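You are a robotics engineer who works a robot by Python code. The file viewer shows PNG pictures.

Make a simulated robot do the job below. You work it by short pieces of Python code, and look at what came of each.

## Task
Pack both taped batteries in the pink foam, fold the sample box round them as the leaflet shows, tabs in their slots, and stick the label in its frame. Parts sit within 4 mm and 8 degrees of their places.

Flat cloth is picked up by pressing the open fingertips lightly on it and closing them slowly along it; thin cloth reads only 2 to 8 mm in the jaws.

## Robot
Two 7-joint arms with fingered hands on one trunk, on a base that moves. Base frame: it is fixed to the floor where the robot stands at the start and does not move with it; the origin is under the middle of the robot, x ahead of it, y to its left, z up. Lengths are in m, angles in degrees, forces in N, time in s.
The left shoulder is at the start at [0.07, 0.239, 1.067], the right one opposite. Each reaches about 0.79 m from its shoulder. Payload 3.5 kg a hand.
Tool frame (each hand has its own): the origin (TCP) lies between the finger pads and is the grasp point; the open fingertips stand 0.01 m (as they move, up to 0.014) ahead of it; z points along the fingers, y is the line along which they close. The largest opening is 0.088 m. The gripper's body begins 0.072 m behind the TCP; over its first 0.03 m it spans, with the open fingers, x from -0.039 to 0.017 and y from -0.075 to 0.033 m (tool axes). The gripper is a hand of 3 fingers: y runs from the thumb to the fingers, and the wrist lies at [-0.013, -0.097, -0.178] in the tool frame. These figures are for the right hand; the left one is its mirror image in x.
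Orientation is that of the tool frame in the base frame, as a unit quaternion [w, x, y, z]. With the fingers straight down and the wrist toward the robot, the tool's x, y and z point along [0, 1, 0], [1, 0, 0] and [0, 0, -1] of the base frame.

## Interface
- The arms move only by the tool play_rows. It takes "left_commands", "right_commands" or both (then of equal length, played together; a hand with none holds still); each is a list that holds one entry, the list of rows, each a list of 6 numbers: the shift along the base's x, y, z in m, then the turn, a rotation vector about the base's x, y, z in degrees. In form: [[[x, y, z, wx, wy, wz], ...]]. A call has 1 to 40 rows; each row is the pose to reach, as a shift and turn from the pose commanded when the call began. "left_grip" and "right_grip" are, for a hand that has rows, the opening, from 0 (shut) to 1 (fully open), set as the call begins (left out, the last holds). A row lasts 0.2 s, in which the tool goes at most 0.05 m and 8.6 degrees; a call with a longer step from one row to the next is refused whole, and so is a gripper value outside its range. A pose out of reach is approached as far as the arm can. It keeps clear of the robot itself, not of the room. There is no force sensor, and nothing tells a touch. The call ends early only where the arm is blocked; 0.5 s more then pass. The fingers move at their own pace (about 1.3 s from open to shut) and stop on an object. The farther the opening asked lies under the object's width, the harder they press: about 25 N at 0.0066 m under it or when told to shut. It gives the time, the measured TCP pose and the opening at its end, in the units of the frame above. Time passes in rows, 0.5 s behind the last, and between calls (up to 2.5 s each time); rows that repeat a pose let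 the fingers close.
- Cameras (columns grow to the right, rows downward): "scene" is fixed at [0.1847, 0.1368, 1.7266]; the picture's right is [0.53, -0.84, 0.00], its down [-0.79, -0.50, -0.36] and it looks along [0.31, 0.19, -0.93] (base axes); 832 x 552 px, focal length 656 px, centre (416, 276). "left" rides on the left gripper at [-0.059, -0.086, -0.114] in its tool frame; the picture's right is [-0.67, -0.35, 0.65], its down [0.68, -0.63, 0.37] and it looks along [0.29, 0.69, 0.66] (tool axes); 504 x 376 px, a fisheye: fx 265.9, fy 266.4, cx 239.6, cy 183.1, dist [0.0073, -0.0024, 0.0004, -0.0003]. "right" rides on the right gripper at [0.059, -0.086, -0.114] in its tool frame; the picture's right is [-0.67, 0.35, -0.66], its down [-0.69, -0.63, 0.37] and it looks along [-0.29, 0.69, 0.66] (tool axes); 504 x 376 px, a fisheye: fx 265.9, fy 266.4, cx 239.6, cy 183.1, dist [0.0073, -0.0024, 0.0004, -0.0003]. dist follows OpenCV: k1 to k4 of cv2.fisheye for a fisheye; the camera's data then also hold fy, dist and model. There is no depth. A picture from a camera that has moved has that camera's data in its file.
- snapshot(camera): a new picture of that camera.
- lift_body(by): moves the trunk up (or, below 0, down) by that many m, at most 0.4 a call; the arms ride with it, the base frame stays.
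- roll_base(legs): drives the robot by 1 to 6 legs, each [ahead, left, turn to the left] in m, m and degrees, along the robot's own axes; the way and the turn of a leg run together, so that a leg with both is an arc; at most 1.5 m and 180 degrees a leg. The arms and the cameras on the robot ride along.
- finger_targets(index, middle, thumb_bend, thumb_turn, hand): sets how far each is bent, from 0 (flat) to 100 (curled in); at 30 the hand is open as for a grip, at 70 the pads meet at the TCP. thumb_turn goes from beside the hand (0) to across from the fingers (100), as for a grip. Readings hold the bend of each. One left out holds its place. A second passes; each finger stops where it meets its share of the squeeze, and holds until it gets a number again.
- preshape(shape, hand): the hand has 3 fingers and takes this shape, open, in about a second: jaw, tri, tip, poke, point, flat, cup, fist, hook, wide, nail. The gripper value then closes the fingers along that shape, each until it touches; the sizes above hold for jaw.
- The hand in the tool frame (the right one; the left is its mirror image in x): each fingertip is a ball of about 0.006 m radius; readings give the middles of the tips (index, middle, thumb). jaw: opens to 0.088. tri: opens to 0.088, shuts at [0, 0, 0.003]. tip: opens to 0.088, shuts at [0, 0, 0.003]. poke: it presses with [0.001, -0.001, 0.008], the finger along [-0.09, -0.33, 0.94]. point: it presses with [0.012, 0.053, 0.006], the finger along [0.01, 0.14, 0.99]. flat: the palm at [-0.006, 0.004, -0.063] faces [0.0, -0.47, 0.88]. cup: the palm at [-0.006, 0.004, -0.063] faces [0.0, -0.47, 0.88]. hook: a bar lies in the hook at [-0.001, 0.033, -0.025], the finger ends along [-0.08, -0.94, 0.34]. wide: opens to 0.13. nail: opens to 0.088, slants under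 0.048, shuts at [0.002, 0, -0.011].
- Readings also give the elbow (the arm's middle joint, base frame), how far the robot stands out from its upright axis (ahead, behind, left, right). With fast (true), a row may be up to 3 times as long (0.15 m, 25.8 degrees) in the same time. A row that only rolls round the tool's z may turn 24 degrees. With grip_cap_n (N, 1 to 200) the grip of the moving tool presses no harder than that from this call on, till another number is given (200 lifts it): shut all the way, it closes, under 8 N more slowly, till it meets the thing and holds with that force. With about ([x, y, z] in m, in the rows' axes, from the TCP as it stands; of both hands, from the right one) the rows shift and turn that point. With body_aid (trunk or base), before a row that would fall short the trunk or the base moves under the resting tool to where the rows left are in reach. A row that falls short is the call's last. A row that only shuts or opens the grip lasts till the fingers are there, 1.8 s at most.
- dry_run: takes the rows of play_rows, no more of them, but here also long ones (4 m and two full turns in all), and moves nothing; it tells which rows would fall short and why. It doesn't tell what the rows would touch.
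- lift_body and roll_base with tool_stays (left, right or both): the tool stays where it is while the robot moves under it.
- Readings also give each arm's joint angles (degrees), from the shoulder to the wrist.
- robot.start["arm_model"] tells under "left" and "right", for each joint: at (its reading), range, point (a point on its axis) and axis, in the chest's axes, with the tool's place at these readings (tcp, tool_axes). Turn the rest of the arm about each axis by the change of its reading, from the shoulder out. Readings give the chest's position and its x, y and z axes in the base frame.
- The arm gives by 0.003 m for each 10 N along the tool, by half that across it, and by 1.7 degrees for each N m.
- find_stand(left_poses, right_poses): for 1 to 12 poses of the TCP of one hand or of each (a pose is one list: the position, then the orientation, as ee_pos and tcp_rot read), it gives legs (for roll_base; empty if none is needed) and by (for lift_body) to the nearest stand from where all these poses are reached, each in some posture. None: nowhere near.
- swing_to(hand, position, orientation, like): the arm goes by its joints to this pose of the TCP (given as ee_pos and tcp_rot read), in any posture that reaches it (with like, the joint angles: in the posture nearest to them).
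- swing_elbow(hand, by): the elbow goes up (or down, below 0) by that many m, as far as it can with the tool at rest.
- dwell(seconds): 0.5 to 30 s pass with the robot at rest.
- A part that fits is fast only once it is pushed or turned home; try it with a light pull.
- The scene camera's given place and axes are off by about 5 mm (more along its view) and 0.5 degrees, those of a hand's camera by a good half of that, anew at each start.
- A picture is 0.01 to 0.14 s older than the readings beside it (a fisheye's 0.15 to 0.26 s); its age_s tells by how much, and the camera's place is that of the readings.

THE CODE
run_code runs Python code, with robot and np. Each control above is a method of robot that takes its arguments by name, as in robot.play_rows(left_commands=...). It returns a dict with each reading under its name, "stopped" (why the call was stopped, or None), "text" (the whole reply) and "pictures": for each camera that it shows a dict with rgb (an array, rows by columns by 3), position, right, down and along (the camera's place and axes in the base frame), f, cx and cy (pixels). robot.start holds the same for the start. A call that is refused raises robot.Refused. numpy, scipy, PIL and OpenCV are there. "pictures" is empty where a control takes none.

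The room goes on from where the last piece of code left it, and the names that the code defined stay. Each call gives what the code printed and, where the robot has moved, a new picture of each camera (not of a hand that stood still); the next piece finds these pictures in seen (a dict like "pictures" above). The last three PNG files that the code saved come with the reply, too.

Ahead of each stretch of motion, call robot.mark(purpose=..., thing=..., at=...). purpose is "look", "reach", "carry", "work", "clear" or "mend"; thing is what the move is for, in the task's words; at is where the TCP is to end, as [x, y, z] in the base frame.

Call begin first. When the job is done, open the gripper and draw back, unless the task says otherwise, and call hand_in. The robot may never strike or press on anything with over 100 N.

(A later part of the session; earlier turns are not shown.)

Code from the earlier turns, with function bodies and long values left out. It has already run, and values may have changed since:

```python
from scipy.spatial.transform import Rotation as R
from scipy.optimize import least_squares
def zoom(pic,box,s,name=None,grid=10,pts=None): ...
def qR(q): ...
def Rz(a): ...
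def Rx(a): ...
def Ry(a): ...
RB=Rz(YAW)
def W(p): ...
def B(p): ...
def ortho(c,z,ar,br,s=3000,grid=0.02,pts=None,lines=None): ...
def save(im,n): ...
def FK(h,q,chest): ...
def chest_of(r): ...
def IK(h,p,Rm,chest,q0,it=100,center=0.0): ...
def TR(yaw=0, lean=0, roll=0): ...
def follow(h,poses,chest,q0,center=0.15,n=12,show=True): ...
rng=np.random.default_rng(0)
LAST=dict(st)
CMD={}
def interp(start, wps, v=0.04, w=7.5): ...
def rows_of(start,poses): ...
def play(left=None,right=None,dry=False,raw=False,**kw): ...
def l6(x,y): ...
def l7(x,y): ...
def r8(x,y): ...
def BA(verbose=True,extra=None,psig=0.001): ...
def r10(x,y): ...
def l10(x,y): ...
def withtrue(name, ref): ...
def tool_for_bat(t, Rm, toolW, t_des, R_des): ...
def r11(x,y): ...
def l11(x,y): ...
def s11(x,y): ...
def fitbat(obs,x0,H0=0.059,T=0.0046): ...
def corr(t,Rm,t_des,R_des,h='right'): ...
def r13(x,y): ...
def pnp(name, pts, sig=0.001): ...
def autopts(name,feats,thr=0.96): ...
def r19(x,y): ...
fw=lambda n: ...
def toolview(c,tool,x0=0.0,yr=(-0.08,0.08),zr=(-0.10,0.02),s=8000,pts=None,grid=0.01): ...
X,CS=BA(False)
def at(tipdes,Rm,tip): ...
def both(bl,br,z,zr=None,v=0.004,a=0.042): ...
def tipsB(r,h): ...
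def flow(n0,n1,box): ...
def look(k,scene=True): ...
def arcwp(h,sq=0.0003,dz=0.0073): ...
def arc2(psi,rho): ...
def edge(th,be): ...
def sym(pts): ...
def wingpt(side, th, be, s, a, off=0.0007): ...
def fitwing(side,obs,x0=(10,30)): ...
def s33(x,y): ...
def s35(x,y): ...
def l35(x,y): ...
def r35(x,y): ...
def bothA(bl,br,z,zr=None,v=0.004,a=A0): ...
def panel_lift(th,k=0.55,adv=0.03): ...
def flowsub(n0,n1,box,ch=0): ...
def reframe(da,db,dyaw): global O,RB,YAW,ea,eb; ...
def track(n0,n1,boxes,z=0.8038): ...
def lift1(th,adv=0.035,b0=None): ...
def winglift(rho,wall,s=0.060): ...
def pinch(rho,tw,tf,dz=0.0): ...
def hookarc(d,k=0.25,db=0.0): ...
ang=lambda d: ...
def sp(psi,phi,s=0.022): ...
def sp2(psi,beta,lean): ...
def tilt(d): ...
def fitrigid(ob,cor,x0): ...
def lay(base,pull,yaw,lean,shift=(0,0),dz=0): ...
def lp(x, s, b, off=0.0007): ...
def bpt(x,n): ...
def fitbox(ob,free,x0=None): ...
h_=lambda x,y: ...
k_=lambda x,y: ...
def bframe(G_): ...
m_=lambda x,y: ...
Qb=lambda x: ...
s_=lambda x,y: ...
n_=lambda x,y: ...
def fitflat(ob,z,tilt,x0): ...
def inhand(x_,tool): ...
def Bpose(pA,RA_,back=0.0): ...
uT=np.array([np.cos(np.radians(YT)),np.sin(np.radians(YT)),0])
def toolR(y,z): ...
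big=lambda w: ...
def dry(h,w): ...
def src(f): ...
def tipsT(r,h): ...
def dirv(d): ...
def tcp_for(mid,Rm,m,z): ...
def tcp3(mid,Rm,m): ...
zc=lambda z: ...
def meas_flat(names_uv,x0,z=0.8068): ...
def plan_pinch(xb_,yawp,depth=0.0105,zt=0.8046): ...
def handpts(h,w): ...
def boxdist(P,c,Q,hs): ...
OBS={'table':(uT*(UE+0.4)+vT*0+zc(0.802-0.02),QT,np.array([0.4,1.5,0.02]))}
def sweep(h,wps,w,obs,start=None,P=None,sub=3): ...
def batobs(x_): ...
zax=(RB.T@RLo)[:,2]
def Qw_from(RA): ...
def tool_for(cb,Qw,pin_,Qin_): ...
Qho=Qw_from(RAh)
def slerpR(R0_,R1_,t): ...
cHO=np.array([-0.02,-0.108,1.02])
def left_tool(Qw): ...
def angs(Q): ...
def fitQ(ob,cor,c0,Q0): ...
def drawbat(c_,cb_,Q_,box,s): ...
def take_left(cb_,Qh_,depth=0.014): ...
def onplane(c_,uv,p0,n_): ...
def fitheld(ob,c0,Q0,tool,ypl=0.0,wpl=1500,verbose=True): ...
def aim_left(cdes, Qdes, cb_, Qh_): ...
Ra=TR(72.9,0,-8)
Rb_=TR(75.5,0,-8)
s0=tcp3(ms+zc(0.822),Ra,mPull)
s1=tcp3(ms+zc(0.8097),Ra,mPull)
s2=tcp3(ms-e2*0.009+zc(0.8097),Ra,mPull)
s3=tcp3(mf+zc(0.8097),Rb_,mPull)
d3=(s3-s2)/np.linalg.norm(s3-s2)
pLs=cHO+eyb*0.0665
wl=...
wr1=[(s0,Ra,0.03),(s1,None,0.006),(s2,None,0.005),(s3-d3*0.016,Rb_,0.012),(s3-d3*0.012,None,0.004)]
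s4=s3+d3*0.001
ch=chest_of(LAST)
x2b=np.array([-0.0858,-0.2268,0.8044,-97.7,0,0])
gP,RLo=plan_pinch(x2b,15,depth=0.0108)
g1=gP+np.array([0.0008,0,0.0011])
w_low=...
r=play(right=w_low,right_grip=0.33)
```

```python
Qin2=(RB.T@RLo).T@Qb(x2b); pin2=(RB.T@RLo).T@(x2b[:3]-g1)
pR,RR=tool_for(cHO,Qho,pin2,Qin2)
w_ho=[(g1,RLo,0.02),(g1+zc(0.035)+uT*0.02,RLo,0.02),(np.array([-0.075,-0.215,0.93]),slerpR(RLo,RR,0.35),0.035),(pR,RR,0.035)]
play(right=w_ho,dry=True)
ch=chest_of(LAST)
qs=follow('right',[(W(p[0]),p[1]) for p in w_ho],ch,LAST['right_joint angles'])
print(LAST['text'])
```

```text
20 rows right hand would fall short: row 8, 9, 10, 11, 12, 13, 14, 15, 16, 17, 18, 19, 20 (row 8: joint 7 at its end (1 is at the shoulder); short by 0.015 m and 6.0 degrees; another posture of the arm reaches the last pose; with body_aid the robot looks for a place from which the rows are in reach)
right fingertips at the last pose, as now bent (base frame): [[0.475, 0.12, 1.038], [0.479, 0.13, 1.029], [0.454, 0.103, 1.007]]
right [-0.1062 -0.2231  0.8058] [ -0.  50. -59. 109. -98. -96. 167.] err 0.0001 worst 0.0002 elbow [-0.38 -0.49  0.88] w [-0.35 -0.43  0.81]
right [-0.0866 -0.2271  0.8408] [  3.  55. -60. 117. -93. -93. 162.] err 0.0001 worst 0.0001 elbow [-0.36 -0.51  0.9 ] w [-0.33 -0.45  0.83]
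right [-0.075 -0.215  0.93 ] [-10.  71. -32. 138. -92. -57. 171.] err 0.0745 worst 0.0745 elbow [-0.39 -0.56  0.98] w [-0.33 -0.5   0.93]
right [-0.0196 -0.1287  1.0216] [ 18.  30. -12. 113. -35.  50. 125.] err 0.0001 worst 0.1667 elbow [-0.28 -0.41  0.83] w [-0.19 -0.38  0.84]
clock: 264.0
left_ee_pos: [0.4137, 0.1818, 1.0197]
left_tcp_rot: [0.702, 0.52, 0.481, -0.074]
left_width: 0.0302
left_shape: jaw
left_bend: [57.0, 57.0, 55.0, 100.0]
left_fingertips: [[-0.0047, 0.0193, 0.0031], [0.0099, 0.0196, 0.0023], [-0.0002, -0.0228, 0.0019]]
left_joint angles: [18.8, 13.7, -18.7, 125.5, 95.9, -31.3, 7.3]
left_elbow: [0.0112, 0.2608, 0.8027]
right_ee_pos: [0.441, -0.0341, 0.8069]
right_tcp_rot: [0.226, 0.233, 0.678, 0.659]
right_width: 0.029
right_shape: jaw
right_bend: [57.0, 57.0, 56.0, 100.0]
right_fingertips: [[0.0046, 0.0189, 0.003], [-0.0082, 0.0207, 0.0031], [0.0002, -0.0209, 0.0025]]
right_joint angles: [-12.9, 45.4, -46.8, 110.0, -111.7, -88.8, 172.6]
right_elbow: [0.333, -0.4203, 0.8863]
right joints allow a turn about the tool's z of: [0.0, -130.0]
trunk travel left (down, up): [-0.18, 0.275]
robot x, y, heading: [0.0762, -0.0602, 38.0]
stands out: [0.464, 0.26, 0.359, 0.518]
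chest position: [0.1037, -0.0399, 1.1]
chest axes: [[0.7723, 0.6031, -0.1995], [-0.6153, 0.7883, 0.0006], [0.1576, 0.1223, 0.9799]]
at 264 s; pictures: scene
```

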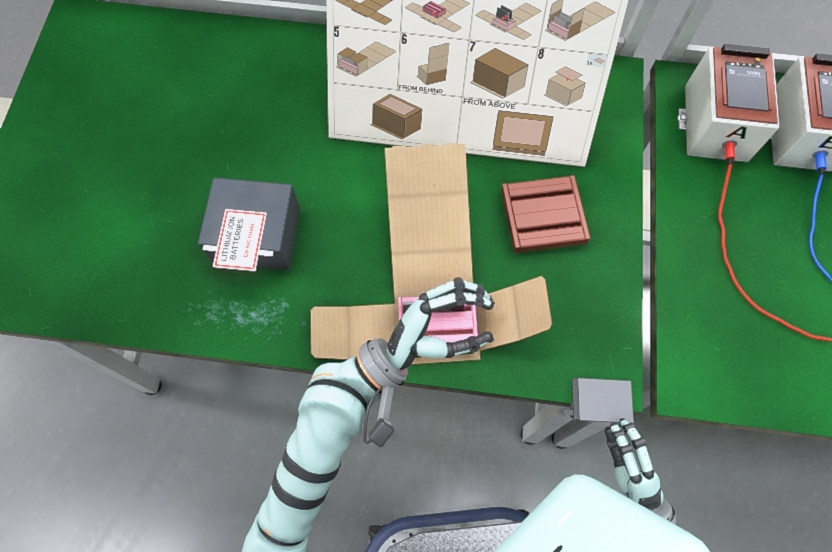

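```python
def okdry(h,wps,longrows=False):
    PS=interp(CMD[h],wps)
    if len(PS)>40: PS=[(W(p[0]),p[1]) for p in wps]
    t=robot.dry_run(**{h+'_commands':[rows_of(CMD[h],PS)]})['text']
    return t.startswith('every row'),t
res=[]
for psi in (90,75,60,45):
    for th in (-25,0,20):
        line=''
        for rho in (-30,-15,0,15,30):
            Qb_=Rz(psi-90)@Rx(th)@Ry(rho)      # ex,ey,ez in the box frame
            cc=np.array([-0.02,-0.108,1.03])
            p_,R_=tool_for(cc,RB@Qb_,pin2,Qin2)
            ok,t=okdry('right',w_ho[:2]+[(np.array([-0.08,-0.215,0.94]),slerpR(RLo,R_,0.3),0.035),(p_,R_,0.035)])
            Rl=left_tool(RB@Qb_); pl=cc+Qb_[:,1]*0.0185
            okl,t=okdry('left',[(pl+Qb_[:,1]*0.045,Rl),(pl,Rl)])
            line+=' %s%s'%('R' if ok else '-','L' if okl else '-')
        print(psi,th,line)
```

```text
90 -25  -- -- -- -- -L
90 0  -L -L -L -L -L
90 20  -L -L -L -L -L
75 -25  -- -- -- -- -L
75 0  -- -L -L -L -L
75 20  -L -L -L -L -L
60 -25  -- -- -- -- -L
60 0  -- -- -L -L -L
60 20  -- -L -L -L -L
45 -25  -- -- -- -- --
45 0  -- -- -- -L -L
45 20  -- -- -- -L -L
at 264 s; pictures: scene
```

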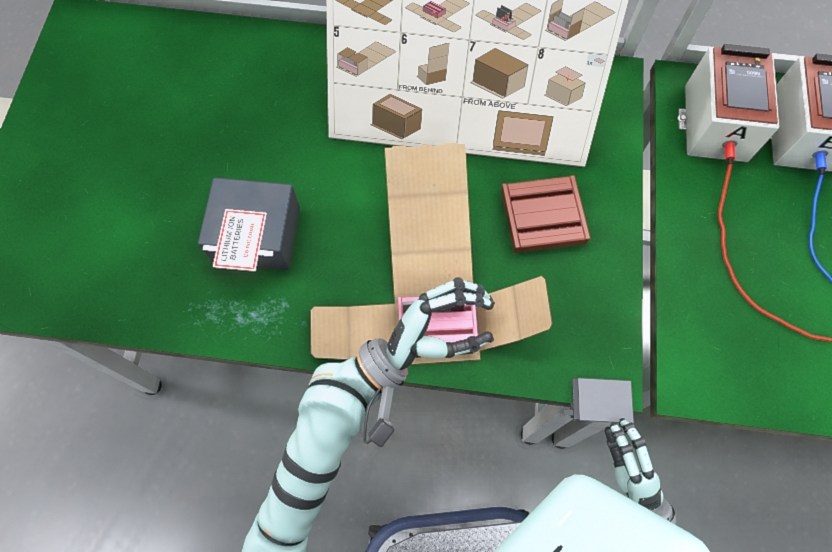

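```python
qA=np.array(qs[1]); 
qB,e_=IK('right',W(pR),RR,ch,np.array([32,58.8,-44,115,24,55,71.]),center=0.1); print(np.round(qB),e_)
def jpath(qlist,n=4):
    out=[]
    for a_,b_ in zip(qlist[:-1],qlist[1:]):
        for t in np.arange(1,n+1)/n:
            q=a_+(b_-a_)*t; p,Rm,_,_=FK('right',q,ch); out.append((B(p),Rm))
    return out
for name,ql in dict(direct=[qA,qB],
    via=[qA,np.array([10,62,-52,122,-85,-45,160.]),np.array([22,64,-46,120,-75,12,155.]),np.array([28,61,-44,117,-30,35,118.]),qB]).items():
    P=jpath(ql,8 if name=='direct' else 2); print(name)
    for p,Rm in P:
        Rb=RB.T@Rm; print('  ',np.round(p,3),'y',np.round(Rb[:,1],2),'z',np.round(Rb[:,2],2))
```

```text
[ 35.  60. -46. 114.  21.  56.  73.] 5.80169402035083e-06
direct
   [-0.033 -0.228  0.783] y [0.37 0.06 0.93] z [ 0.9   0.24 -0.37]
   [-0.009 -0.216  0.735] y [0.63 0.11 0.77] z [ 0.72  0.29 -0.63]
   [-0.006 -0.189  0.709] y [0.79 0.18 0.59] z [ 0.48  0.42 -0.77]
   [-0.015 -0.153  0.716] y [0.85 0.26 0.46] z [ 0.24  0.59 -0.78]
   [-0.027 -0.118  0.758] y [0.84 0.34 0.42] z [ 0.02  0.76 -0.65]
   [-0.035 -0.095  0.831] y [0.8  0.35 0.48] z [-0.15  0.9  -0.41]
   [-0.033 -0.097  0.924] y [0.76 0.25 0.59] z [-0.25  0.96 -0.09]
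   [-0.02  -0.129  1.022] y [0.74 0.03 0.67] z [-0.28  0.92  0.27]
via
   [-0.044 -0.208  0.817] y [0.31 0.03 0.95] z [ 0.85  0.43 -0.29]
   [-0.026 -0.184  0.801] y [0.54 0.11 0.83] z [ 0.64  0.58 -0.5 ]
   [-0.025 -0.154  0.779] y [0.73 0.28 0.62] z [ 0.3   0.69 -0.66]
   [-0.049 -0.133  0.784] y [0.78 0.48 0.39] z [-0.09  0.71 -0.69]
   [-0.063 -0.112  0.818] y [0.76 0.53 0.38] z [-0.27  0.78 -0.56]
   [-0.07  -0.098  0.88 ] y [0.72 0.51 0.47] z [-0.39  0.86 -0.34]
   [-0.059 -0.102  0.952] y [0.71 0.35 0.61] z [-0.4   0.91 -0.05]
   [-0.02  -0.129  1.022] y [0.74 0.03 0.67] z [-0.28  0.92  0.27]
at 264 s; pictures: none, as the robot has not moved
```

```python
def rotdist(A_,B_): return np.degrees(np.linalg.norm(R.from_matrix(A_@B_.T).as_rotvec()))
good=[]
for y1 in (15,35,55):
  for l1_ in (-65,-45,-25):
    for y2,l2_,r2 in ((60,-45,20),(70,-60,35),(50,-35,35),(80,-45,30),(80,-70,45)):
        Rm1=TR(y1,l1_); Rm2=TR(y2,l2_,r2)
        w=w_ho[:2]+[(np.array([-0.06,-0.215,0.90]),Rm1,0.035),(np.array([-0.04,-0.17,0.97]),Rm2,0.035),(pR,RR,0.035)]
        ok,t=okdry('right',w)
        if ok: good.append((rotdist(RLo,Rm1)+rotdist(Rm1,Rm2)+rotdist(Rm2,RR),y1,l1_,y2,l2_,r2))
good.sort(); print(rotdist(RLo,RR),len(good)); print(np.round(good[:12]))
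```

```text
106.31611491659645 0
[]
at 264 s; pictures: scene
```

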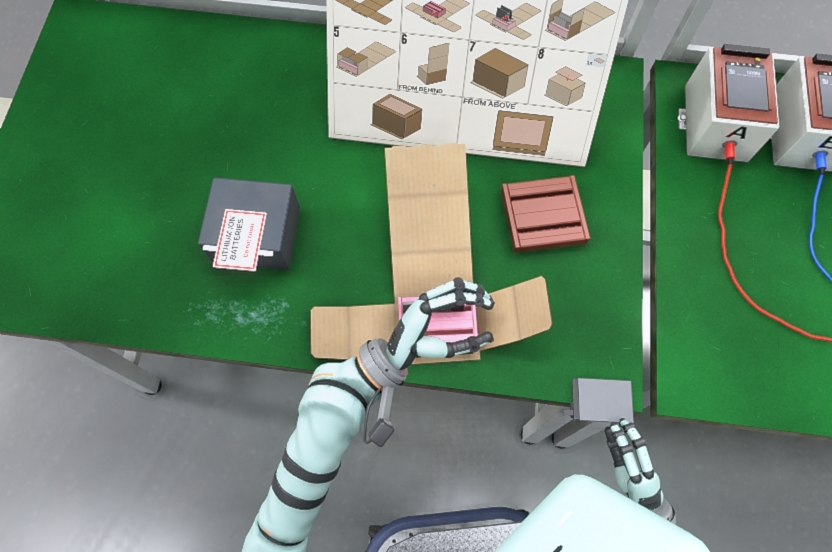

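```python
import time
def arm_for(pdes,q567,q3):
    def res(x):
        q=np.r_[x[0],x[1],q3,x[2],q567]; return (B(FK('right',q,ch)[0])-pdes)*100
    s=least_squares(res,[20,65,125],bounds=([-60,-20,5],[165,145,141]))
    return np.r_[s.x[0],s.x[1],q3,s.x[2],q567],np.abs(s.fun).max()/100
t0=time.time(); good=[]; tried=0; msgs={}
for it in range(260):
    pm=np.array([rng.uniform(-0.07,0.02),rng.uniform(-0.24,-0.15),rng.uniform(0.89,0.99)])
    q3=rng.uniform(-75,-25); j5=rng.uniform(-115,-50); j7=rng.uniform(135,168)
    q1,ea=arm_for(pm*0.6+0.4*np.array([-0.086,-0.227,0.87]),[j5-5,-40,j7],q3)
    q2,eb=arm_for(pm,[j5,12,j7],q3)
    q3_,ec=arm_for(pm*0.5+0.5*pR,[(j5+21)/2,38,(j7+73)/2],(q3-46)/2)
    if max(ea,eb,ec)>0.003: continue
    w=list(w_ho[:2])
    for q in(q1,q2,q3_):
        p,Rm,_,_=FK('right',q,ch); w.append((B(p),Rm,0.035))
    w.append((pR,RR,0.035)); tried+=1
    ok,t=okdry('right',w)
    if ok: good.append((sum(rotdist(a_[1],b_[1]) for a_,b_ in zip(w[:-1],w[1:])),w,(np.round(pm,3),round(q3),round(j5),round(j7))))
    if time.time()-t0>100: break
good.sort(key=lambda g:g[0]); print(tried,len(good),time.time()-t0)
for g in good[:8]: print(round(g[0]),g[2])
```

```text
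118 110 47.3928108215332
150 (array([-0.003, -0.16 ,  0.91 ]), -39, -53, 154)
152 (array([ 0.011, -0.169,  0.949]), -42, -69, 157)
153 (array([-0.001, -0.168,  0.934]), -38, -53, 162)
156 (array([ 0.019, -0.205,  0.94 ]), -31, -69, 150)
156 (array([-0.008, -0.157,  0.897]), -46, -80, 163)
156 (array([-0.004, -0.176,  0.891]), -53, -57, 159)
156 (array([ 0.008, -0.206,  0.897]), -31, -65, 150)
157 (array([ 0.002, -0.219,  0.896]), -42, -63, 152)
at 264 s; pictures: scene
```

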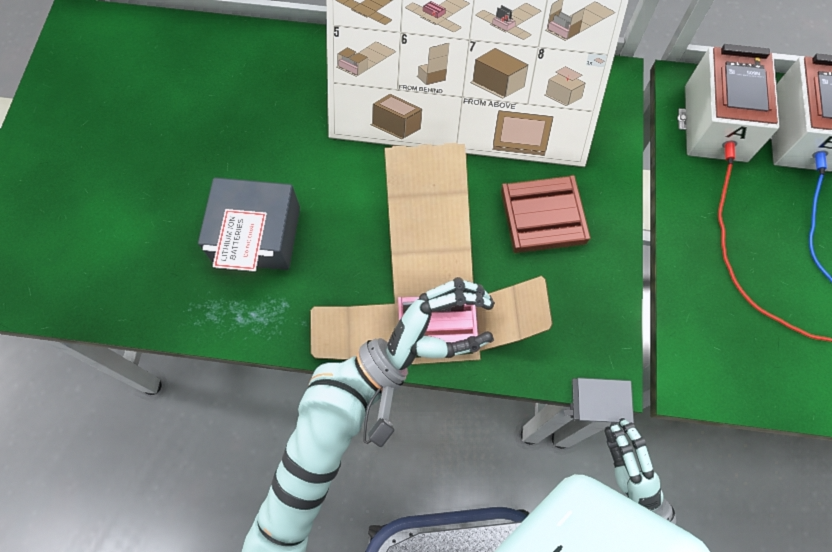

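```python
def batpts(pin_,Qin_):
    P=[np.r_[pin_+Qin_@np.array([x,y,0]),0.004] for x in np.linspace(-0.06,0.038,6) for y in np.linspace(-0.0295,0.0295,4)]
    return np.array(P)
def sweepmin(h,wps,P,obs,start):
    path=interp(start,[(p[0],p[1],0.012) for p in wps],w=4); out={n:9 for n in obs}
    for p,Rm in path:
        X_=B(p+P[:,:3]@Rm.T)
        for n,(c_,Q_,hs) in obs.items(): out[n]=min(out[n],(boxdist(X_,c_,Q_,hs)-P[:,3]).min())
    return out
PP=np.vstack([handpts('right',0.003),batpts(pin2,Qin2)])
ob_={k:OBS[k] for k in('table','wingR','bat1')}; ob_['lefthand']=(pLs+np.array([0,0.05,0]),np.eye(3),np.array([0.04,0.06,0.04]))
cand=[]
for g in good[:60]:
    o=sweepmin('right',g[1][2:],PP,ob_,(W(w_ho[1][0]),RLo)); cand.append((g,o))
    if o['wingR']>0.025: print(round(g[0]),g[2],{k:round(v*1000) for k,v in o.items()})
```

```text
at 264 s; pictures: none, as the robot has not moved
```

```python
cand=[(g,sweepmin('right',g[1][2:],PP,ob_,(W(w_ho[1][0]),RLo))) for g in good]
cand.sort(key=lambda c_:-c_[1]['wingR'])
for g,o in cand[:14]: print(round(g[0]),g[2],{k:round(v*1000) for k,v in o.items()})
for p in cand[0][0][1]:
    Rb=RB.T@p[1]; print('  ',np.round(p[0],3),'y',np.round(Rb[:,1],2),'z',np.round(Rb[:,2],2))
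```

```text
174 (array([-0.03 , -0.239,  0.936]), -50, -79, 166) {'table': 18, 'wingR': 20, 'bat1': 122, 'lefthand': 23}
168 (array([-0.038, -0.19 ,  0.952]), -32, -79, 163) {'table': 20, 'wingR': 15, 'bat1': 119, 'lefthand': 22}
176 (array([-0.022, -0.219,  0.925]), -63, -85, 166) {'table': 17, 'wingR': 14, 'bat1': 118, 'lefthand': 23}
179 (array([-0.019, -0.238,  0.909]), -40, -75, 140) {'table': 17, 'wingR': 11, 'bat1': 118, 'lefthand': 23}
199 (array([ 0.   , -0.238,  0.911]), -60, -104, 161) {'table': 15, 'wingR': 8, 'bat1': 117, 'lefthand': 23}
223 (array([-0.012, -0.239,  0.904]), -34, -111, 136) {'table': 15, 'wingR': 8, 'bat1': 119, 'lefthand': 23}
163 (array([-0.016, -0.169,  0.983]), -40, -80, 162) {'table': 20, 'wingR': 5, 'bat1': 115, 'lefthand': 20}
183 (array([ 0.009, -0.235,  0.926]), -47, -78, 138) {'table': 16, 'wingR': 5, 'bat1': 119, 'lefthand': 23}
165 (array([-0.002, -0.224,  0.914]), -65, -64, 166) {'table': 17, 'wingR': 4, 'bat1': 114, 'lefthand': 23}
179 (array([-0.004, -0.226,  0.914]), -55, -75, 141) {'table': 16, 'wingR': 4, 'bat1': 116, 'lefthand': 23}
190 (array([ 0.01 , -0.231,  0.959]), -40, -84, 141) {'table': 18, 'wingR': 4, 'bat1': 123, 'lefthand': 23}
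204 (array([ 0.008, -0.229,  0.94 ]), -48, -108, 159) {'table': 16, 'wingR': 3, 'bat1': 120, 'lefthand': 23}
176 (array([-0.013, -0.191,  0.948]), -70, -82, 160) {'table': 18, 'wingR': 3, 'bat1': 117, 'lefthand': 22}
163 (array([-0.062, -0.158,  0.904]), -52, -77, 167) {'table': 18, 'wingR': 3, 'bat1': 107, 'lefthand': 21}
   [-0.106 -0.223  0.806] y [0.03 0.01 1.  ] z [ 0.97  0.26 -0.03]
   [-0.087 -0.227  0.841] y [0.03 0.01 1.  ] z [ 0.97  0.26 -0.03]
   [-0.051 -0.234  0.909] y [0.42 0.51 0.75] z [ 0.54  0.53 -0.66]
   [-0.03  -0.239  0.936] y [0.6  0.72 0.35] z [ 0.17  0.31 -0.94]
   [-0.025 -0.184  0.979] y [0.53 0.71 0.46] z [-0.2   0.63 -0.75]
   [-0.02  -0.129  1.022] y [0.74 0.03 0.67] z [-0.28  0.92  0.27]
at 264 s; pictures: none, as the robot has not moved
```

```python
t0=time.time(); good=[]; tried=0
for it in range(600):
    pm=np.array([rng.uniform(-0.05,0.03),rng.uniform(-0.24,-0.16),rng.uniform(1.0,1.05)])
    q3=rng.uniform(-60,-15); j5=rng.uniform(-95,-45); j7=rng.uniform(148,168)
    q1,ea=arm_for(pm*0.55+0.45*np.array([-0.086,-0.235,0.88]),[j5-8,-42,j7],q3)
    q2,eb=arm_for(pm,[j5,10,j7],q3)
    q3_,ec=arm_for(pm*0.5+0.5*pR+zc(0.008),[(j5+21)/2,38,(j7+73)/2],(q3-46)/2)
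    if max(ea,eb,ec)>0.003: continue
    w=list(w_ho[:2])
    for q in(q1,q2,q3_):
        p,Rm,_,_=FK('right',q,ch); w.append((B(p),Rm,0.035))
    w.append((pR,RR,0.035))
    o=sweepmin('right',w[2:],PP,ob_,(W(w_ho[1][0]),RLo))
    if o['wingR']<0.035 or o['lefthand']<0.02: continue
    tried+=1
    ok,t=okdry('right',w)
    if ok: good.append((sum(rotdist(a_[1],b_[1]) for a_,b_ in zip(w[:-1],w[1:])),w,(np.round(pm,3),round(q3),round(j5),round(j7)),o))
    if time.time()-t0>60: break
good.sort(key=lambda g:g[0]); print(tried,len(good),time.time()-t0)
for g in good[:8]: print(round(g[0]),g[2],{k:round(v*1000) for k,v in g[3].items()})
```

```text
0 0 23.45557188987732
at 264 s; pictures: none, as the robot has not moved
```

```python
for pm in ([0.0,-0.2,1.0],[0.02,-0.17,1.02],[0.03,-0.2,1.0],[-0.02,-0.15,1.0],[0.04,-0.22,0.98]):
  pm=np.array(pm)
  for q3 in(-20,-50):
    j5=-70;j7=160
    q1,ea=arm_for(pm*0.55+0.45*np.array([-0.086,-0.235,0.88]),[j5-8,-42,j7],q3)
    q2,eb=arm_for(pm,[j5,10,j7],q3)
    q3_,ec=arm_for(pm*0.5+0.5*pR+zc(0.008),[(j5+21)/2,38,(j7+73)/2],(q3-46)/2)
    w=[]
    for q in(q1,q2,q3_):
        p,Rm,_,_=FK('right',q,ch); w.append((B(p),Rm,0.035))
    w.append((pR,RR,0.035))
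    o=sweepmin('right',w,PP,ob_,(W(w_ho[1][0]),RLo))
    print(pm,q3,np.round([ea,eb,ec],3),np.round(q2),{k:round(v*1000) for k,v in o.items()})
sweep('right',w,0,ob_,start=(W(w_ho[1][0]),RLo),P=PP)
```

```text
[ 0.  -0.2  1. ] -20 [0.022 0.    0.   ] [ 27.  98. -20. 136. -70.  10. 160.] {'table': 20, 'wingR': 4, 'bat1': 128, 'lefthand': 23}
[ 0.  -0.2  1. ] -50 [0.011 0.    0.   ] [ 57. 103. -50. 137. -70.  10. 160.] {'table': 20, 'wingR': 1, 'bat1': 125, 'lefthand': 23}
[ 0.02 -0.17  1.02] -20 [0.033 0.    0.   ] [ 30.  83. -20. 132. -70.  10. 160.] {'table': 21, 'wingR': 1, 'bat1': 129, 'lefthand': 20}
[ 0.02 -0.17  1.02] -50 [0.004 0.    0.   ] [ 61.  96. -50. 133. -70.  10. 160.] {'table': 20, 'wingR': -3, 'bat1': 114, 'lefthand': 20}
[ 0.03 -0.2   1.  ] -20 [0.02 0.   0.  ] [ 27.  88. -20. 130. -70.  10. 160.] {'table': 21, 'wingR': 2, 'bat1': 127, 'lefthand': 23}
[ 0.03 -0.2   1.  ] -50 [0. 0. 0.] [ 57.  98. -50. 132. -70.  10. 160.] {'table': 20, 'wingR': -3, 'bat1': 124, 'lefthand': 23}
[-0.02 -0.15  1.  ] -20 [0.048 0.    0.   ] [ 25.  81. -20. 137. -70.  10. 160.] {'table': 21, 'wingR': 3, 'bat1': 125, 'lefthand': 18}
[-0.02 -0.15  1.  ] -50 [0.014 0.    0.   ] [ 58.  95. -50. 138. -70.  10. 160.] {'table': 20, 'wingR': 0, 'bat1': 107, 'lefthand': 18}
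[ 0.04 -0.22  0.98] -20 [0.018 0.    0.   ] [ 24.  89. -20. 128. -70.  10. 160.] {'table': 19, 'wingR': 8, 'bat1': 125, 'lefthand': 23}
[ 0.04 -0.22  0.98] -50 [0. 0. 0.] [ 54.  99. -50. 130. -70.  10. 160.] {'table': 19, 'wingR': -5, 'bat1': 125, 'lefthand': 23}
  table      14.0 mm at TCP [-0.087 -0.227  0.841] pt [ 0.    -0.022 -0.029]
  wingR      -4.7 mm at TCP [-0.031 -0.227  0.916] pt [0.035 0.001 0.069]
  bat1       124.9 mm at TCP [-0.01  -0.144  1.017] pt [-0.055 -0.     0.031]
  lefthand   23.0 mm at TCP [-0.02  -0.129  1.022] pt [0.017 0.001 0.062]
at 264 s; pictures: none, as the robot has not moved
```

```python
t0=time.time(); good=[]; tried=0
for it in range(900):
    p1_=np.array([rng.uniform(-0.05,0.0),rng.uniform(-0.29,-0.24),rng.uniform(0.91,0.96)])
    pm=np.array([rng.uniform(-0.02,0.04),rng.uniform(-0.27,-0.19),rng.uniform(0.97,1.03)])
    q3=rng.uniform(-60,-25); j5=rng.uniform(-90,-45); j7=rng.uniform(148,168)
    q1,ea=arm_for(p1_,[j5-8,-48,j7],q3)
    q2,eb=arm_for(pm,[j5,10,j7],q3)
    q3_,ec=arm_for(pm*0.5+0.5*pR+zc(0.008),[(j5+21)/2,38,(j7+73)/2],(q3-46)/2)
    if max(ea,eb,ec)>0.003: continue
    w=list(w_ho[:1])+[(g1+zc(0.035)+uT*0.02+np.array([0,-0.006,0]),RLo,0.02)]
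    for q in(q1,q2,q3_):
        p,Rm,_,_=FK('right',q,ch); w.append((B(p),Rm,0.035))
    w.append((pR,RR,0.035))
    o=sweepmin('right',w[2:],PP,ob_,(W(w[1][0]),RLo))
    if o['wingR']<0.03 or o['lefthand']<0.02: continue
    tried+=1
    ok,t=okdry('right',w)
    if ok: good.append((sum(rotdist(a_[1],b_[1]) for a_,b_ in zip(w[:-1],w[1:])),w,(np.round(p1_,3),np.round(pm,3),round(q3),round(j5),round(j7)),o))
    if time.time()-t0>70: break
good.sort(key=lambda g:g[0]); print(tried,len(good),time.time()-t0)
for g in good[:8]: print(round(g[0]),g[2],{k:round(v*1000) for k,v in g[3].items()})
```

```text
0 0 33.43024802207947
at 264 s; pictures: none, as the robot has not moved
```

```python
def build(p1_,pm,q3,j5,j7):
    q1,ea=arm_for(np.array(p1_),[j5-8,-48,j7],q3)
    q2,eb=arm_for(np.array(pm),[j5,10,j7],q3)
    q3_,ec=arm_for(np.array(pm)*0.5+0.5*pR+zc(0.008),[(j5+21)/2,38,(j7+73)/2],(q3-46)/2)
    w=list(w_ho[:1])+[(g1+zc(0.035)+uT*0.02+np.array([0,-0.006,0]),RLo,0.02)]
    for q in(q1,q2,q3_):
        p,Rm,_,_=FK('right',q,ch); w.append((B(p),Rm,0.035))
    w.append((pR,RR,0.035)); return w,max(ea,eb,ec)
w,e_=build([-0.02,-0.27,0.93],[0.02,-0.23,1.0],-50,-70,160); print(e_)
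for k in range(1,len(w)-1):
    print(k); sweep('right',[w[k+1]],0,{'wingR':OBS['wingR']},start=(W(w[k][0]),w[k][1]),P=PP)
print(np.round(pin2,4),np.round(Qin2,2))
```

```text
2.909518871489769e-14
1
  wingR      21.3 mm at TCP [-0.069 -0.243  0.865] pt [0.035 0.001 0.069]
2
  wingR      31.5 mm at TCP [ 0.002 -0.248  0.969] pt [0.035 0.001 0.069]
3
  wingR      43.5 mm at TCP [ 0.02 -0.23  1.  ] pt [0.035 0.001 0.069]
4
  wingR      47.6 mm at TCP [-0.02  -0.129  1.022] pt [-0.027 -0.06  -0.09 ]
[-0.0089 -0.0008  0.0187] [[-0.92 -0.39  0.  ]
 [-0.01  0.03  1.  ]
 [-0.39  0.92 -0.03]]
at 264 s; pictures: none, as the robot has not moved
```

```python
print(okdry('right',w), sum(rotdist(a_[1],b_[1]) for a_,b_ in zip(w[:-1],w[1:])))
w_ho2=w
if okdry('right',w)[0]:
    g2=gP+np.array([-0.0002,0.0008,0.0003])
    r=play(right=[(g2-zax*0.007,None,0.02),(g2,None,0.007)])
    print(np.round(tipsB(r,'right'),4))
    r=play(right=[(g2,None)],right_grip=0.0,grip_cap_n=25)
    T=tipsB(r,'right');print(np.round(T,4),'depth',np.round((T-x2b[:3])@Qb(x2b)[:,1]+0.0295,4))
    look(90)
    save(zoom(CS['R90'],(100,100,340,340),4.2),'a.png')
    save(ortho(CS['S90'],0.8068,(-0.19,0.0),(-0.32,-0.14),s=5000,grid=0.01),'b.png')
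```

```text
(True, 'every row is in reach\nright fingertips at the last pose, as now bent (base frame): [[0.475, 0.12, 1.038], [0.479, 0.13, 1.029], [0.454, 0.103, 1.007]]') 166.06015994829406
t 264.6 stopped None
left [-0.0201 -0.0417  1.0195] y [ 0.752 -0.002  0.659] z [ 0.    -1.    -0.003] w 0.0302 q [18.8, 13.7, -18.7, 125.5, 95.8, -31.3, 7.3]
right [-0.1078 -0.223   0.8035] y [0.032 0.006 0.999] z [ 0.964  0.265 -0.032] w 0.029 q [-9.6, 43.8, -46.8, 108.5, -111.2, -86.1, 171.2]
   right meas-cmd mm [-0.6 -0.7 -1.5] deg [ 0.17 -0.11  0.38]
[[-0.1055 -0.2176  0.8223]
 [-0.1019 -0.2299  0.8241]
 [-0.1061 -0.2223  0.7825]]
t 266.3 stopped None
left [-0.0205 -0.0414  1.0196] y [ 0.752 -0.002  0.659] z [ 0.    -1.    -0.003] w 0.0302 q [18.8, 13.7, -18.7, 125.4, 95.9, -31.3, 7.3]
right [-0.1067 -0.2235  0.8043] y [0.028 0.007 1.   ] z [ 0.964  0.263 -0.029] w 0.0002 q [-9.7, 44.0, -46.7, 108.7, -111.2, -86.1, 171.2]
   right meas-cmd mm [ 0.5 -1.3 -0.7] deg [ 0.13 -0.34  0.23]
[[-0.1044 -0.2184  0.8062]
 [-0.1014 -0.2319  0.8081]
 [-0.1049 -0.2236  0.7952]] depth [0.0099 0.0147 0.0102]
L90 tool [-0.0195 -0.0412  1.0205] dev mm [[1.5, 0.6, 1.4], [-1.0, -0.3, -0.9], [-0.5, -0.3, -0.5]] [[0.05, -0.04, 0.03], [0.08, 0.09, -0.0], [-0.12, -0.05, -0.03]]
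R90 tool [-0.1071 -0.2232  0.805 ] dev mm [[-0.4, -0.7, 0.7], [0.4, -0.3, -0.7], [-0.0, 1.0, 0.0]] [[0.04, -0.15, 0.1], [0.04, -0.09, 0.06], [-0.09, 0.24, -0.17]]
at 266 s; pictures: scene, right, a.png, b.png
```

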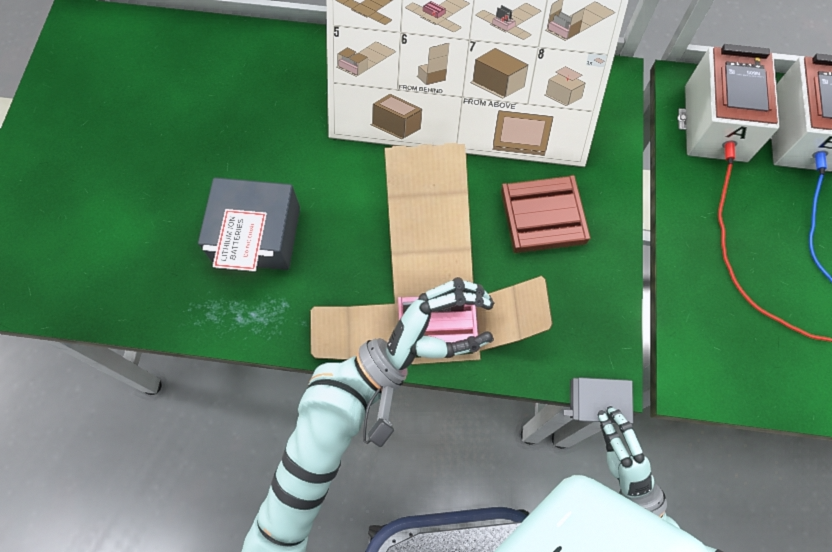

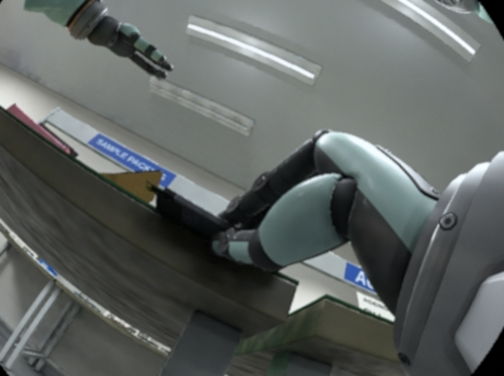

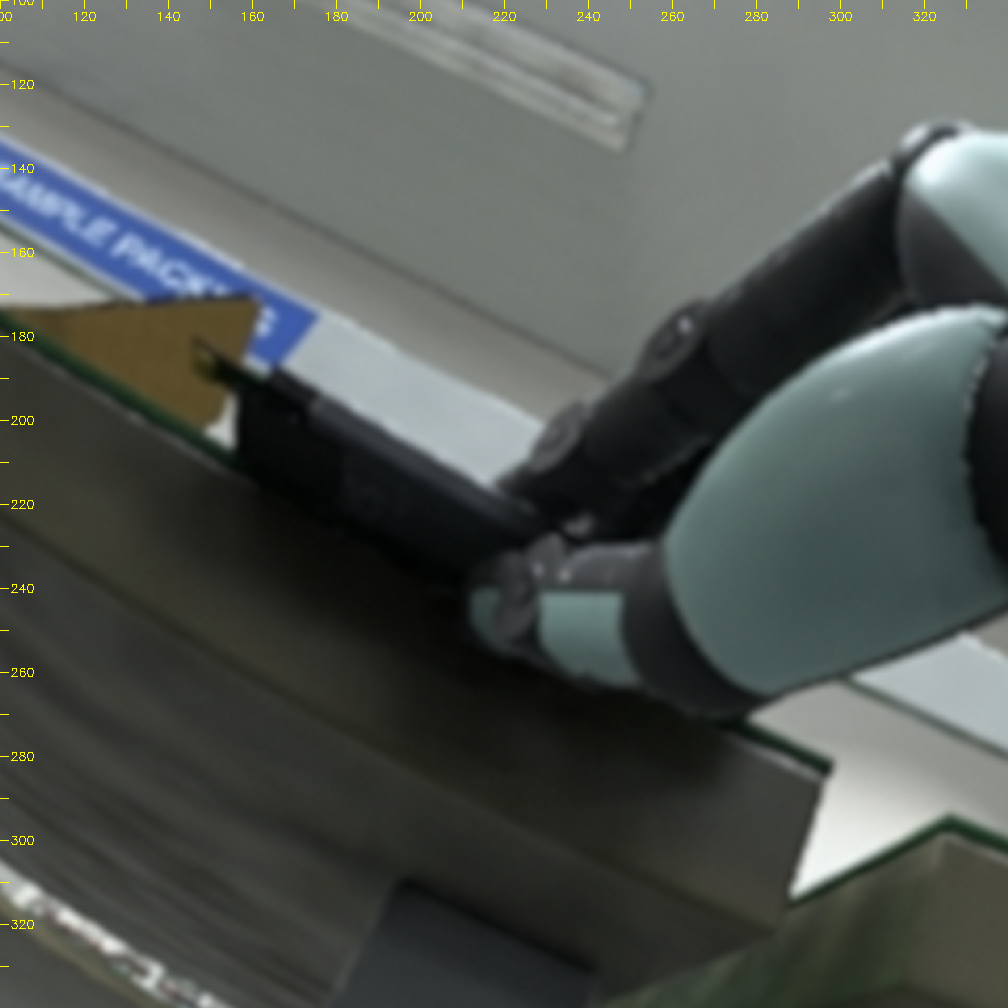

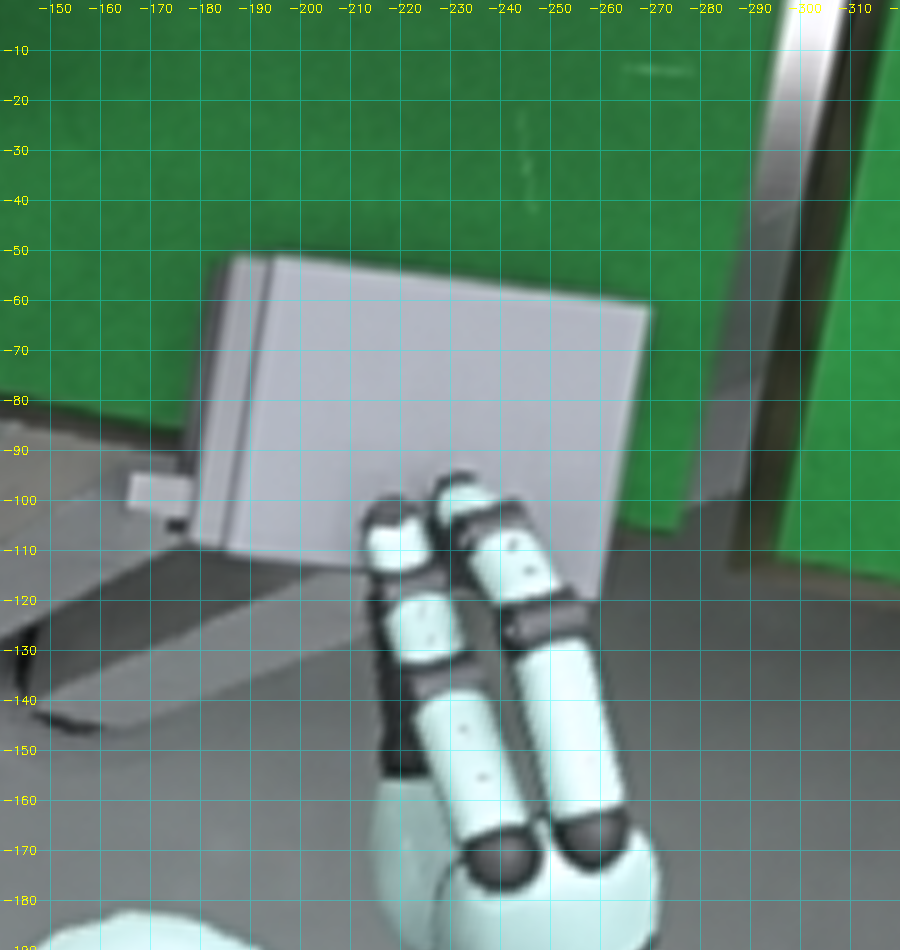

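```python
wA=[(g2+zc(0.006),None,0.006)]+w_ho2[1:]
ok,t=okdry('right',wA); print(ok,t)
if ok:
    robot.mark(purpose='carry',thing='battery 2 (hand it to the left hand)',at=W(pR).tolist())
    r=play(right=wA[:3])
    print(okdry('right',wA[3:]))
    look(91)
    save(zoom(CS['R91'],(100,100,340,340),4.2),'a.png')
```

```text
True every row is in reach
right fingertips at the last pose, as now bent (base frame): [[0.464, 0.112, 1.026], [0.47, 0.122, 1.018], [0.46, 0.109, 1.015]]
t 268.7 stopped None
left [-0.0204 -0.0423  1.0195] y [ 0.753 -0.002  0.658] z [ 0.002 -1.    -0.004] w 0.0302 q [18.7, 13.7, -18.7, 125.6, 95.8, -31.3, 7.4]
right [-0.0206 -0.2699  0.93  ] y [0.33  0.55  0.767] z [ 0.693  0.41  -0.593] w 0.0002 q [-11.1, 102.4, -17.3, 137.4, -81.6, -42.6, 160.3]
   right meas-cmd mm [-0.6  0.1  0. ] deg [0.34 0.14 0.18]
(True, 'every row is in reach\nright fingertips at the last pose, as now bent (base frame): [[0.465, 0.114, 1.027], [0.47, 0.122, 1.018], [0.461, 0.109, 1.017]]')
L91 tool [-0.0195 -0.0417  1.0205] dev mm [[1.4, 0.4, 1.4], [-0.9, -0.6, -1.0], [-0.5, 0.2, -0.5]] [[0.05, -0.05, 0.01], [0.1, 0.12, 0.04], [-0.15, -0.07, -0.05]]
R91 tool [-0.0207 -0.27    0.93  ] dev mm [[-0.8, -0.0, 0.1], [0.1, 0.1, -0.0], [0.7, -0.0, -0.0]] [[0.07, -0.06, 0.1], [0.14, 0.1, 0.04], [-0.21, -0.04, -0.14]]
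at 269 s; pictures: scene, right, a.png
```

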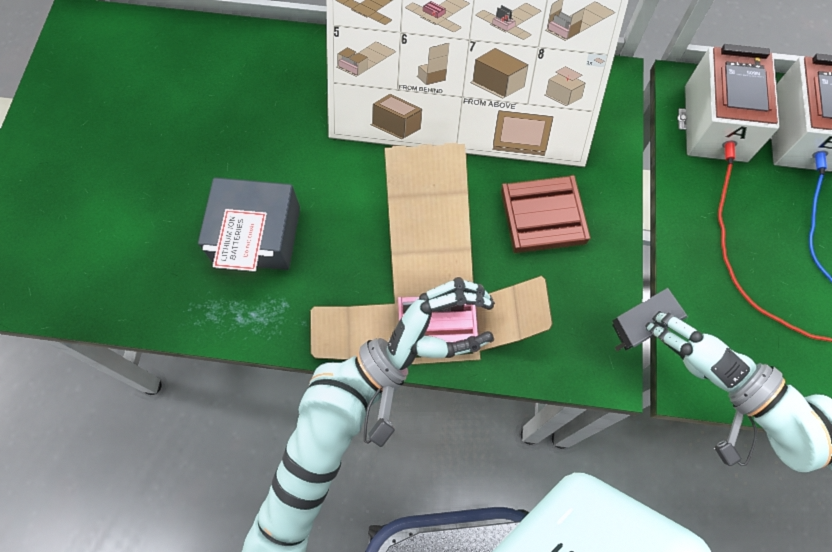

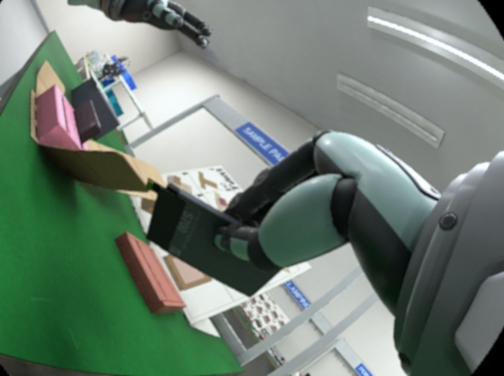

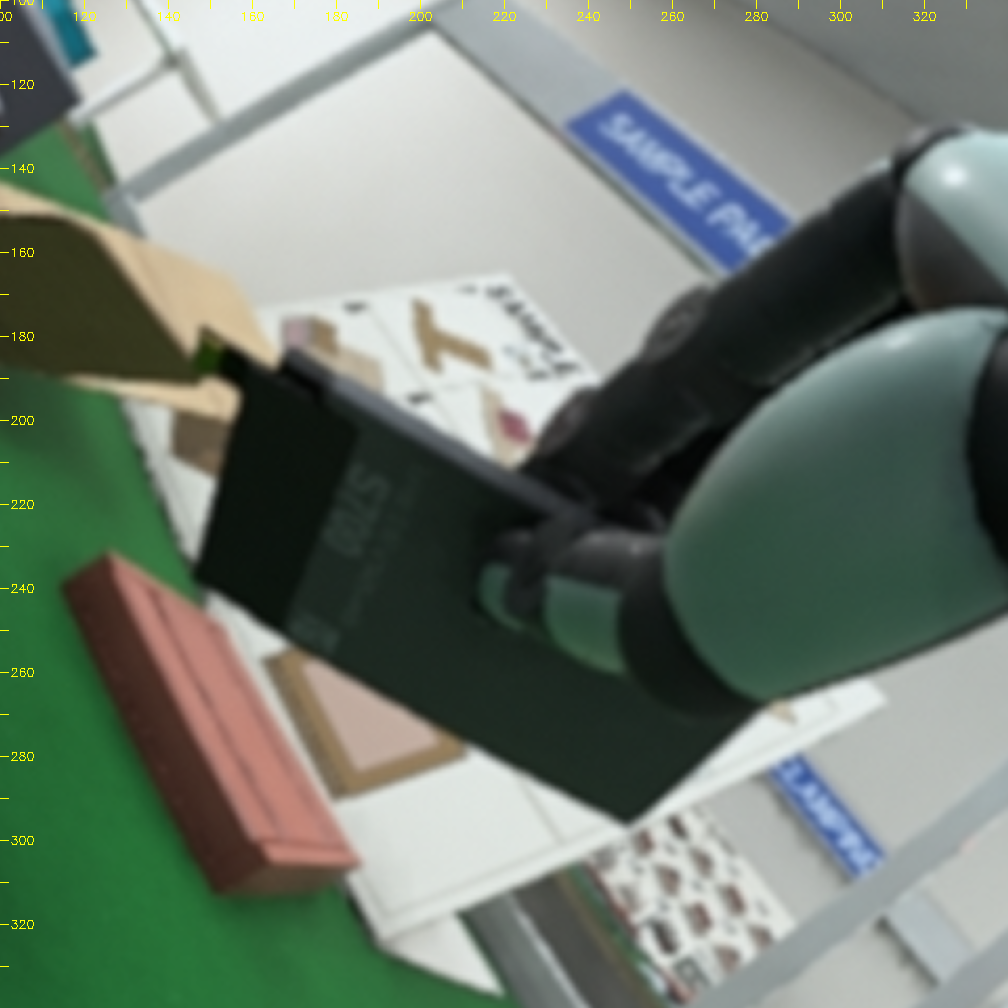

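```python
wB=wA[3:-1]+[(pR+np.array([0.001,-0.004,0]),slerpR(RR,wA[-2][1],0.04),0.035),(pR,RR)]
ok,t=okdry('right',wB); print(ok,t)
if ok:
    r=play(right=wB)
    look(92)
    save(zoom(CS['R92'],(120,140,320,340),5),'a.png')
    save(zoom(CS['L92'],(210,150,400,340),5),'b.png')
    save(zoom(CS['S92'],(490,270,610,370),8),'c.png')
```

```text
True every row is in reach
right fingertips at the last pose, as now bent (base frame): [[0.465, 0.114, 1.027], [0.47, 0.122, 1.018], [0.461, 0.109, 1.017]]
t 273.0 stopped None
left [-0.0203 -0.0417  1.0193] y [ 0.752 -0.002  0.659] z [ 0.    -1.    -0.003] w 0.0302 q [18.7, 13.7, -18.7, 125.7, 95.7, -31.3, 7.5]
right [-0.0192 -0.1296  1.0198] y [0.743 0.025 0.669] z [-0.276  0.922  0.272] w 0.0002 q [16.6, 28.9, -11.2, 113.2, -36.9, 51.1, 125.7]
   right meas-cmd mm [ 0.3 -0.9 -1.8] deg [ 0.31  0.13 -0.28]
L92 tool [-0.0194 -0.0413  1.0203] dev mm [[1.5, 0.6, 1.4], [-0.9, -0.4, -1.0], [-0.6, -0.2, -0.3]] [[0.05, -0.01, 0.03], [0.07, 0.07, -0.0], [-0.13, -0.06, -0.03]]
R92 tool [-0.0191 -0.1294  1.0205] dev mm [[0.5, -0.5, -0.3], [-0.1, -0.2, -0.7], [-0.4, 0.7, 1.1]] [[0.12, 0.03, -0.21], [0.09, 0.05, -0.03], [-0.21, -0.08, 0.24]]
at 273 s; pictures: scene, right, a.png, b.png, c.png
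```

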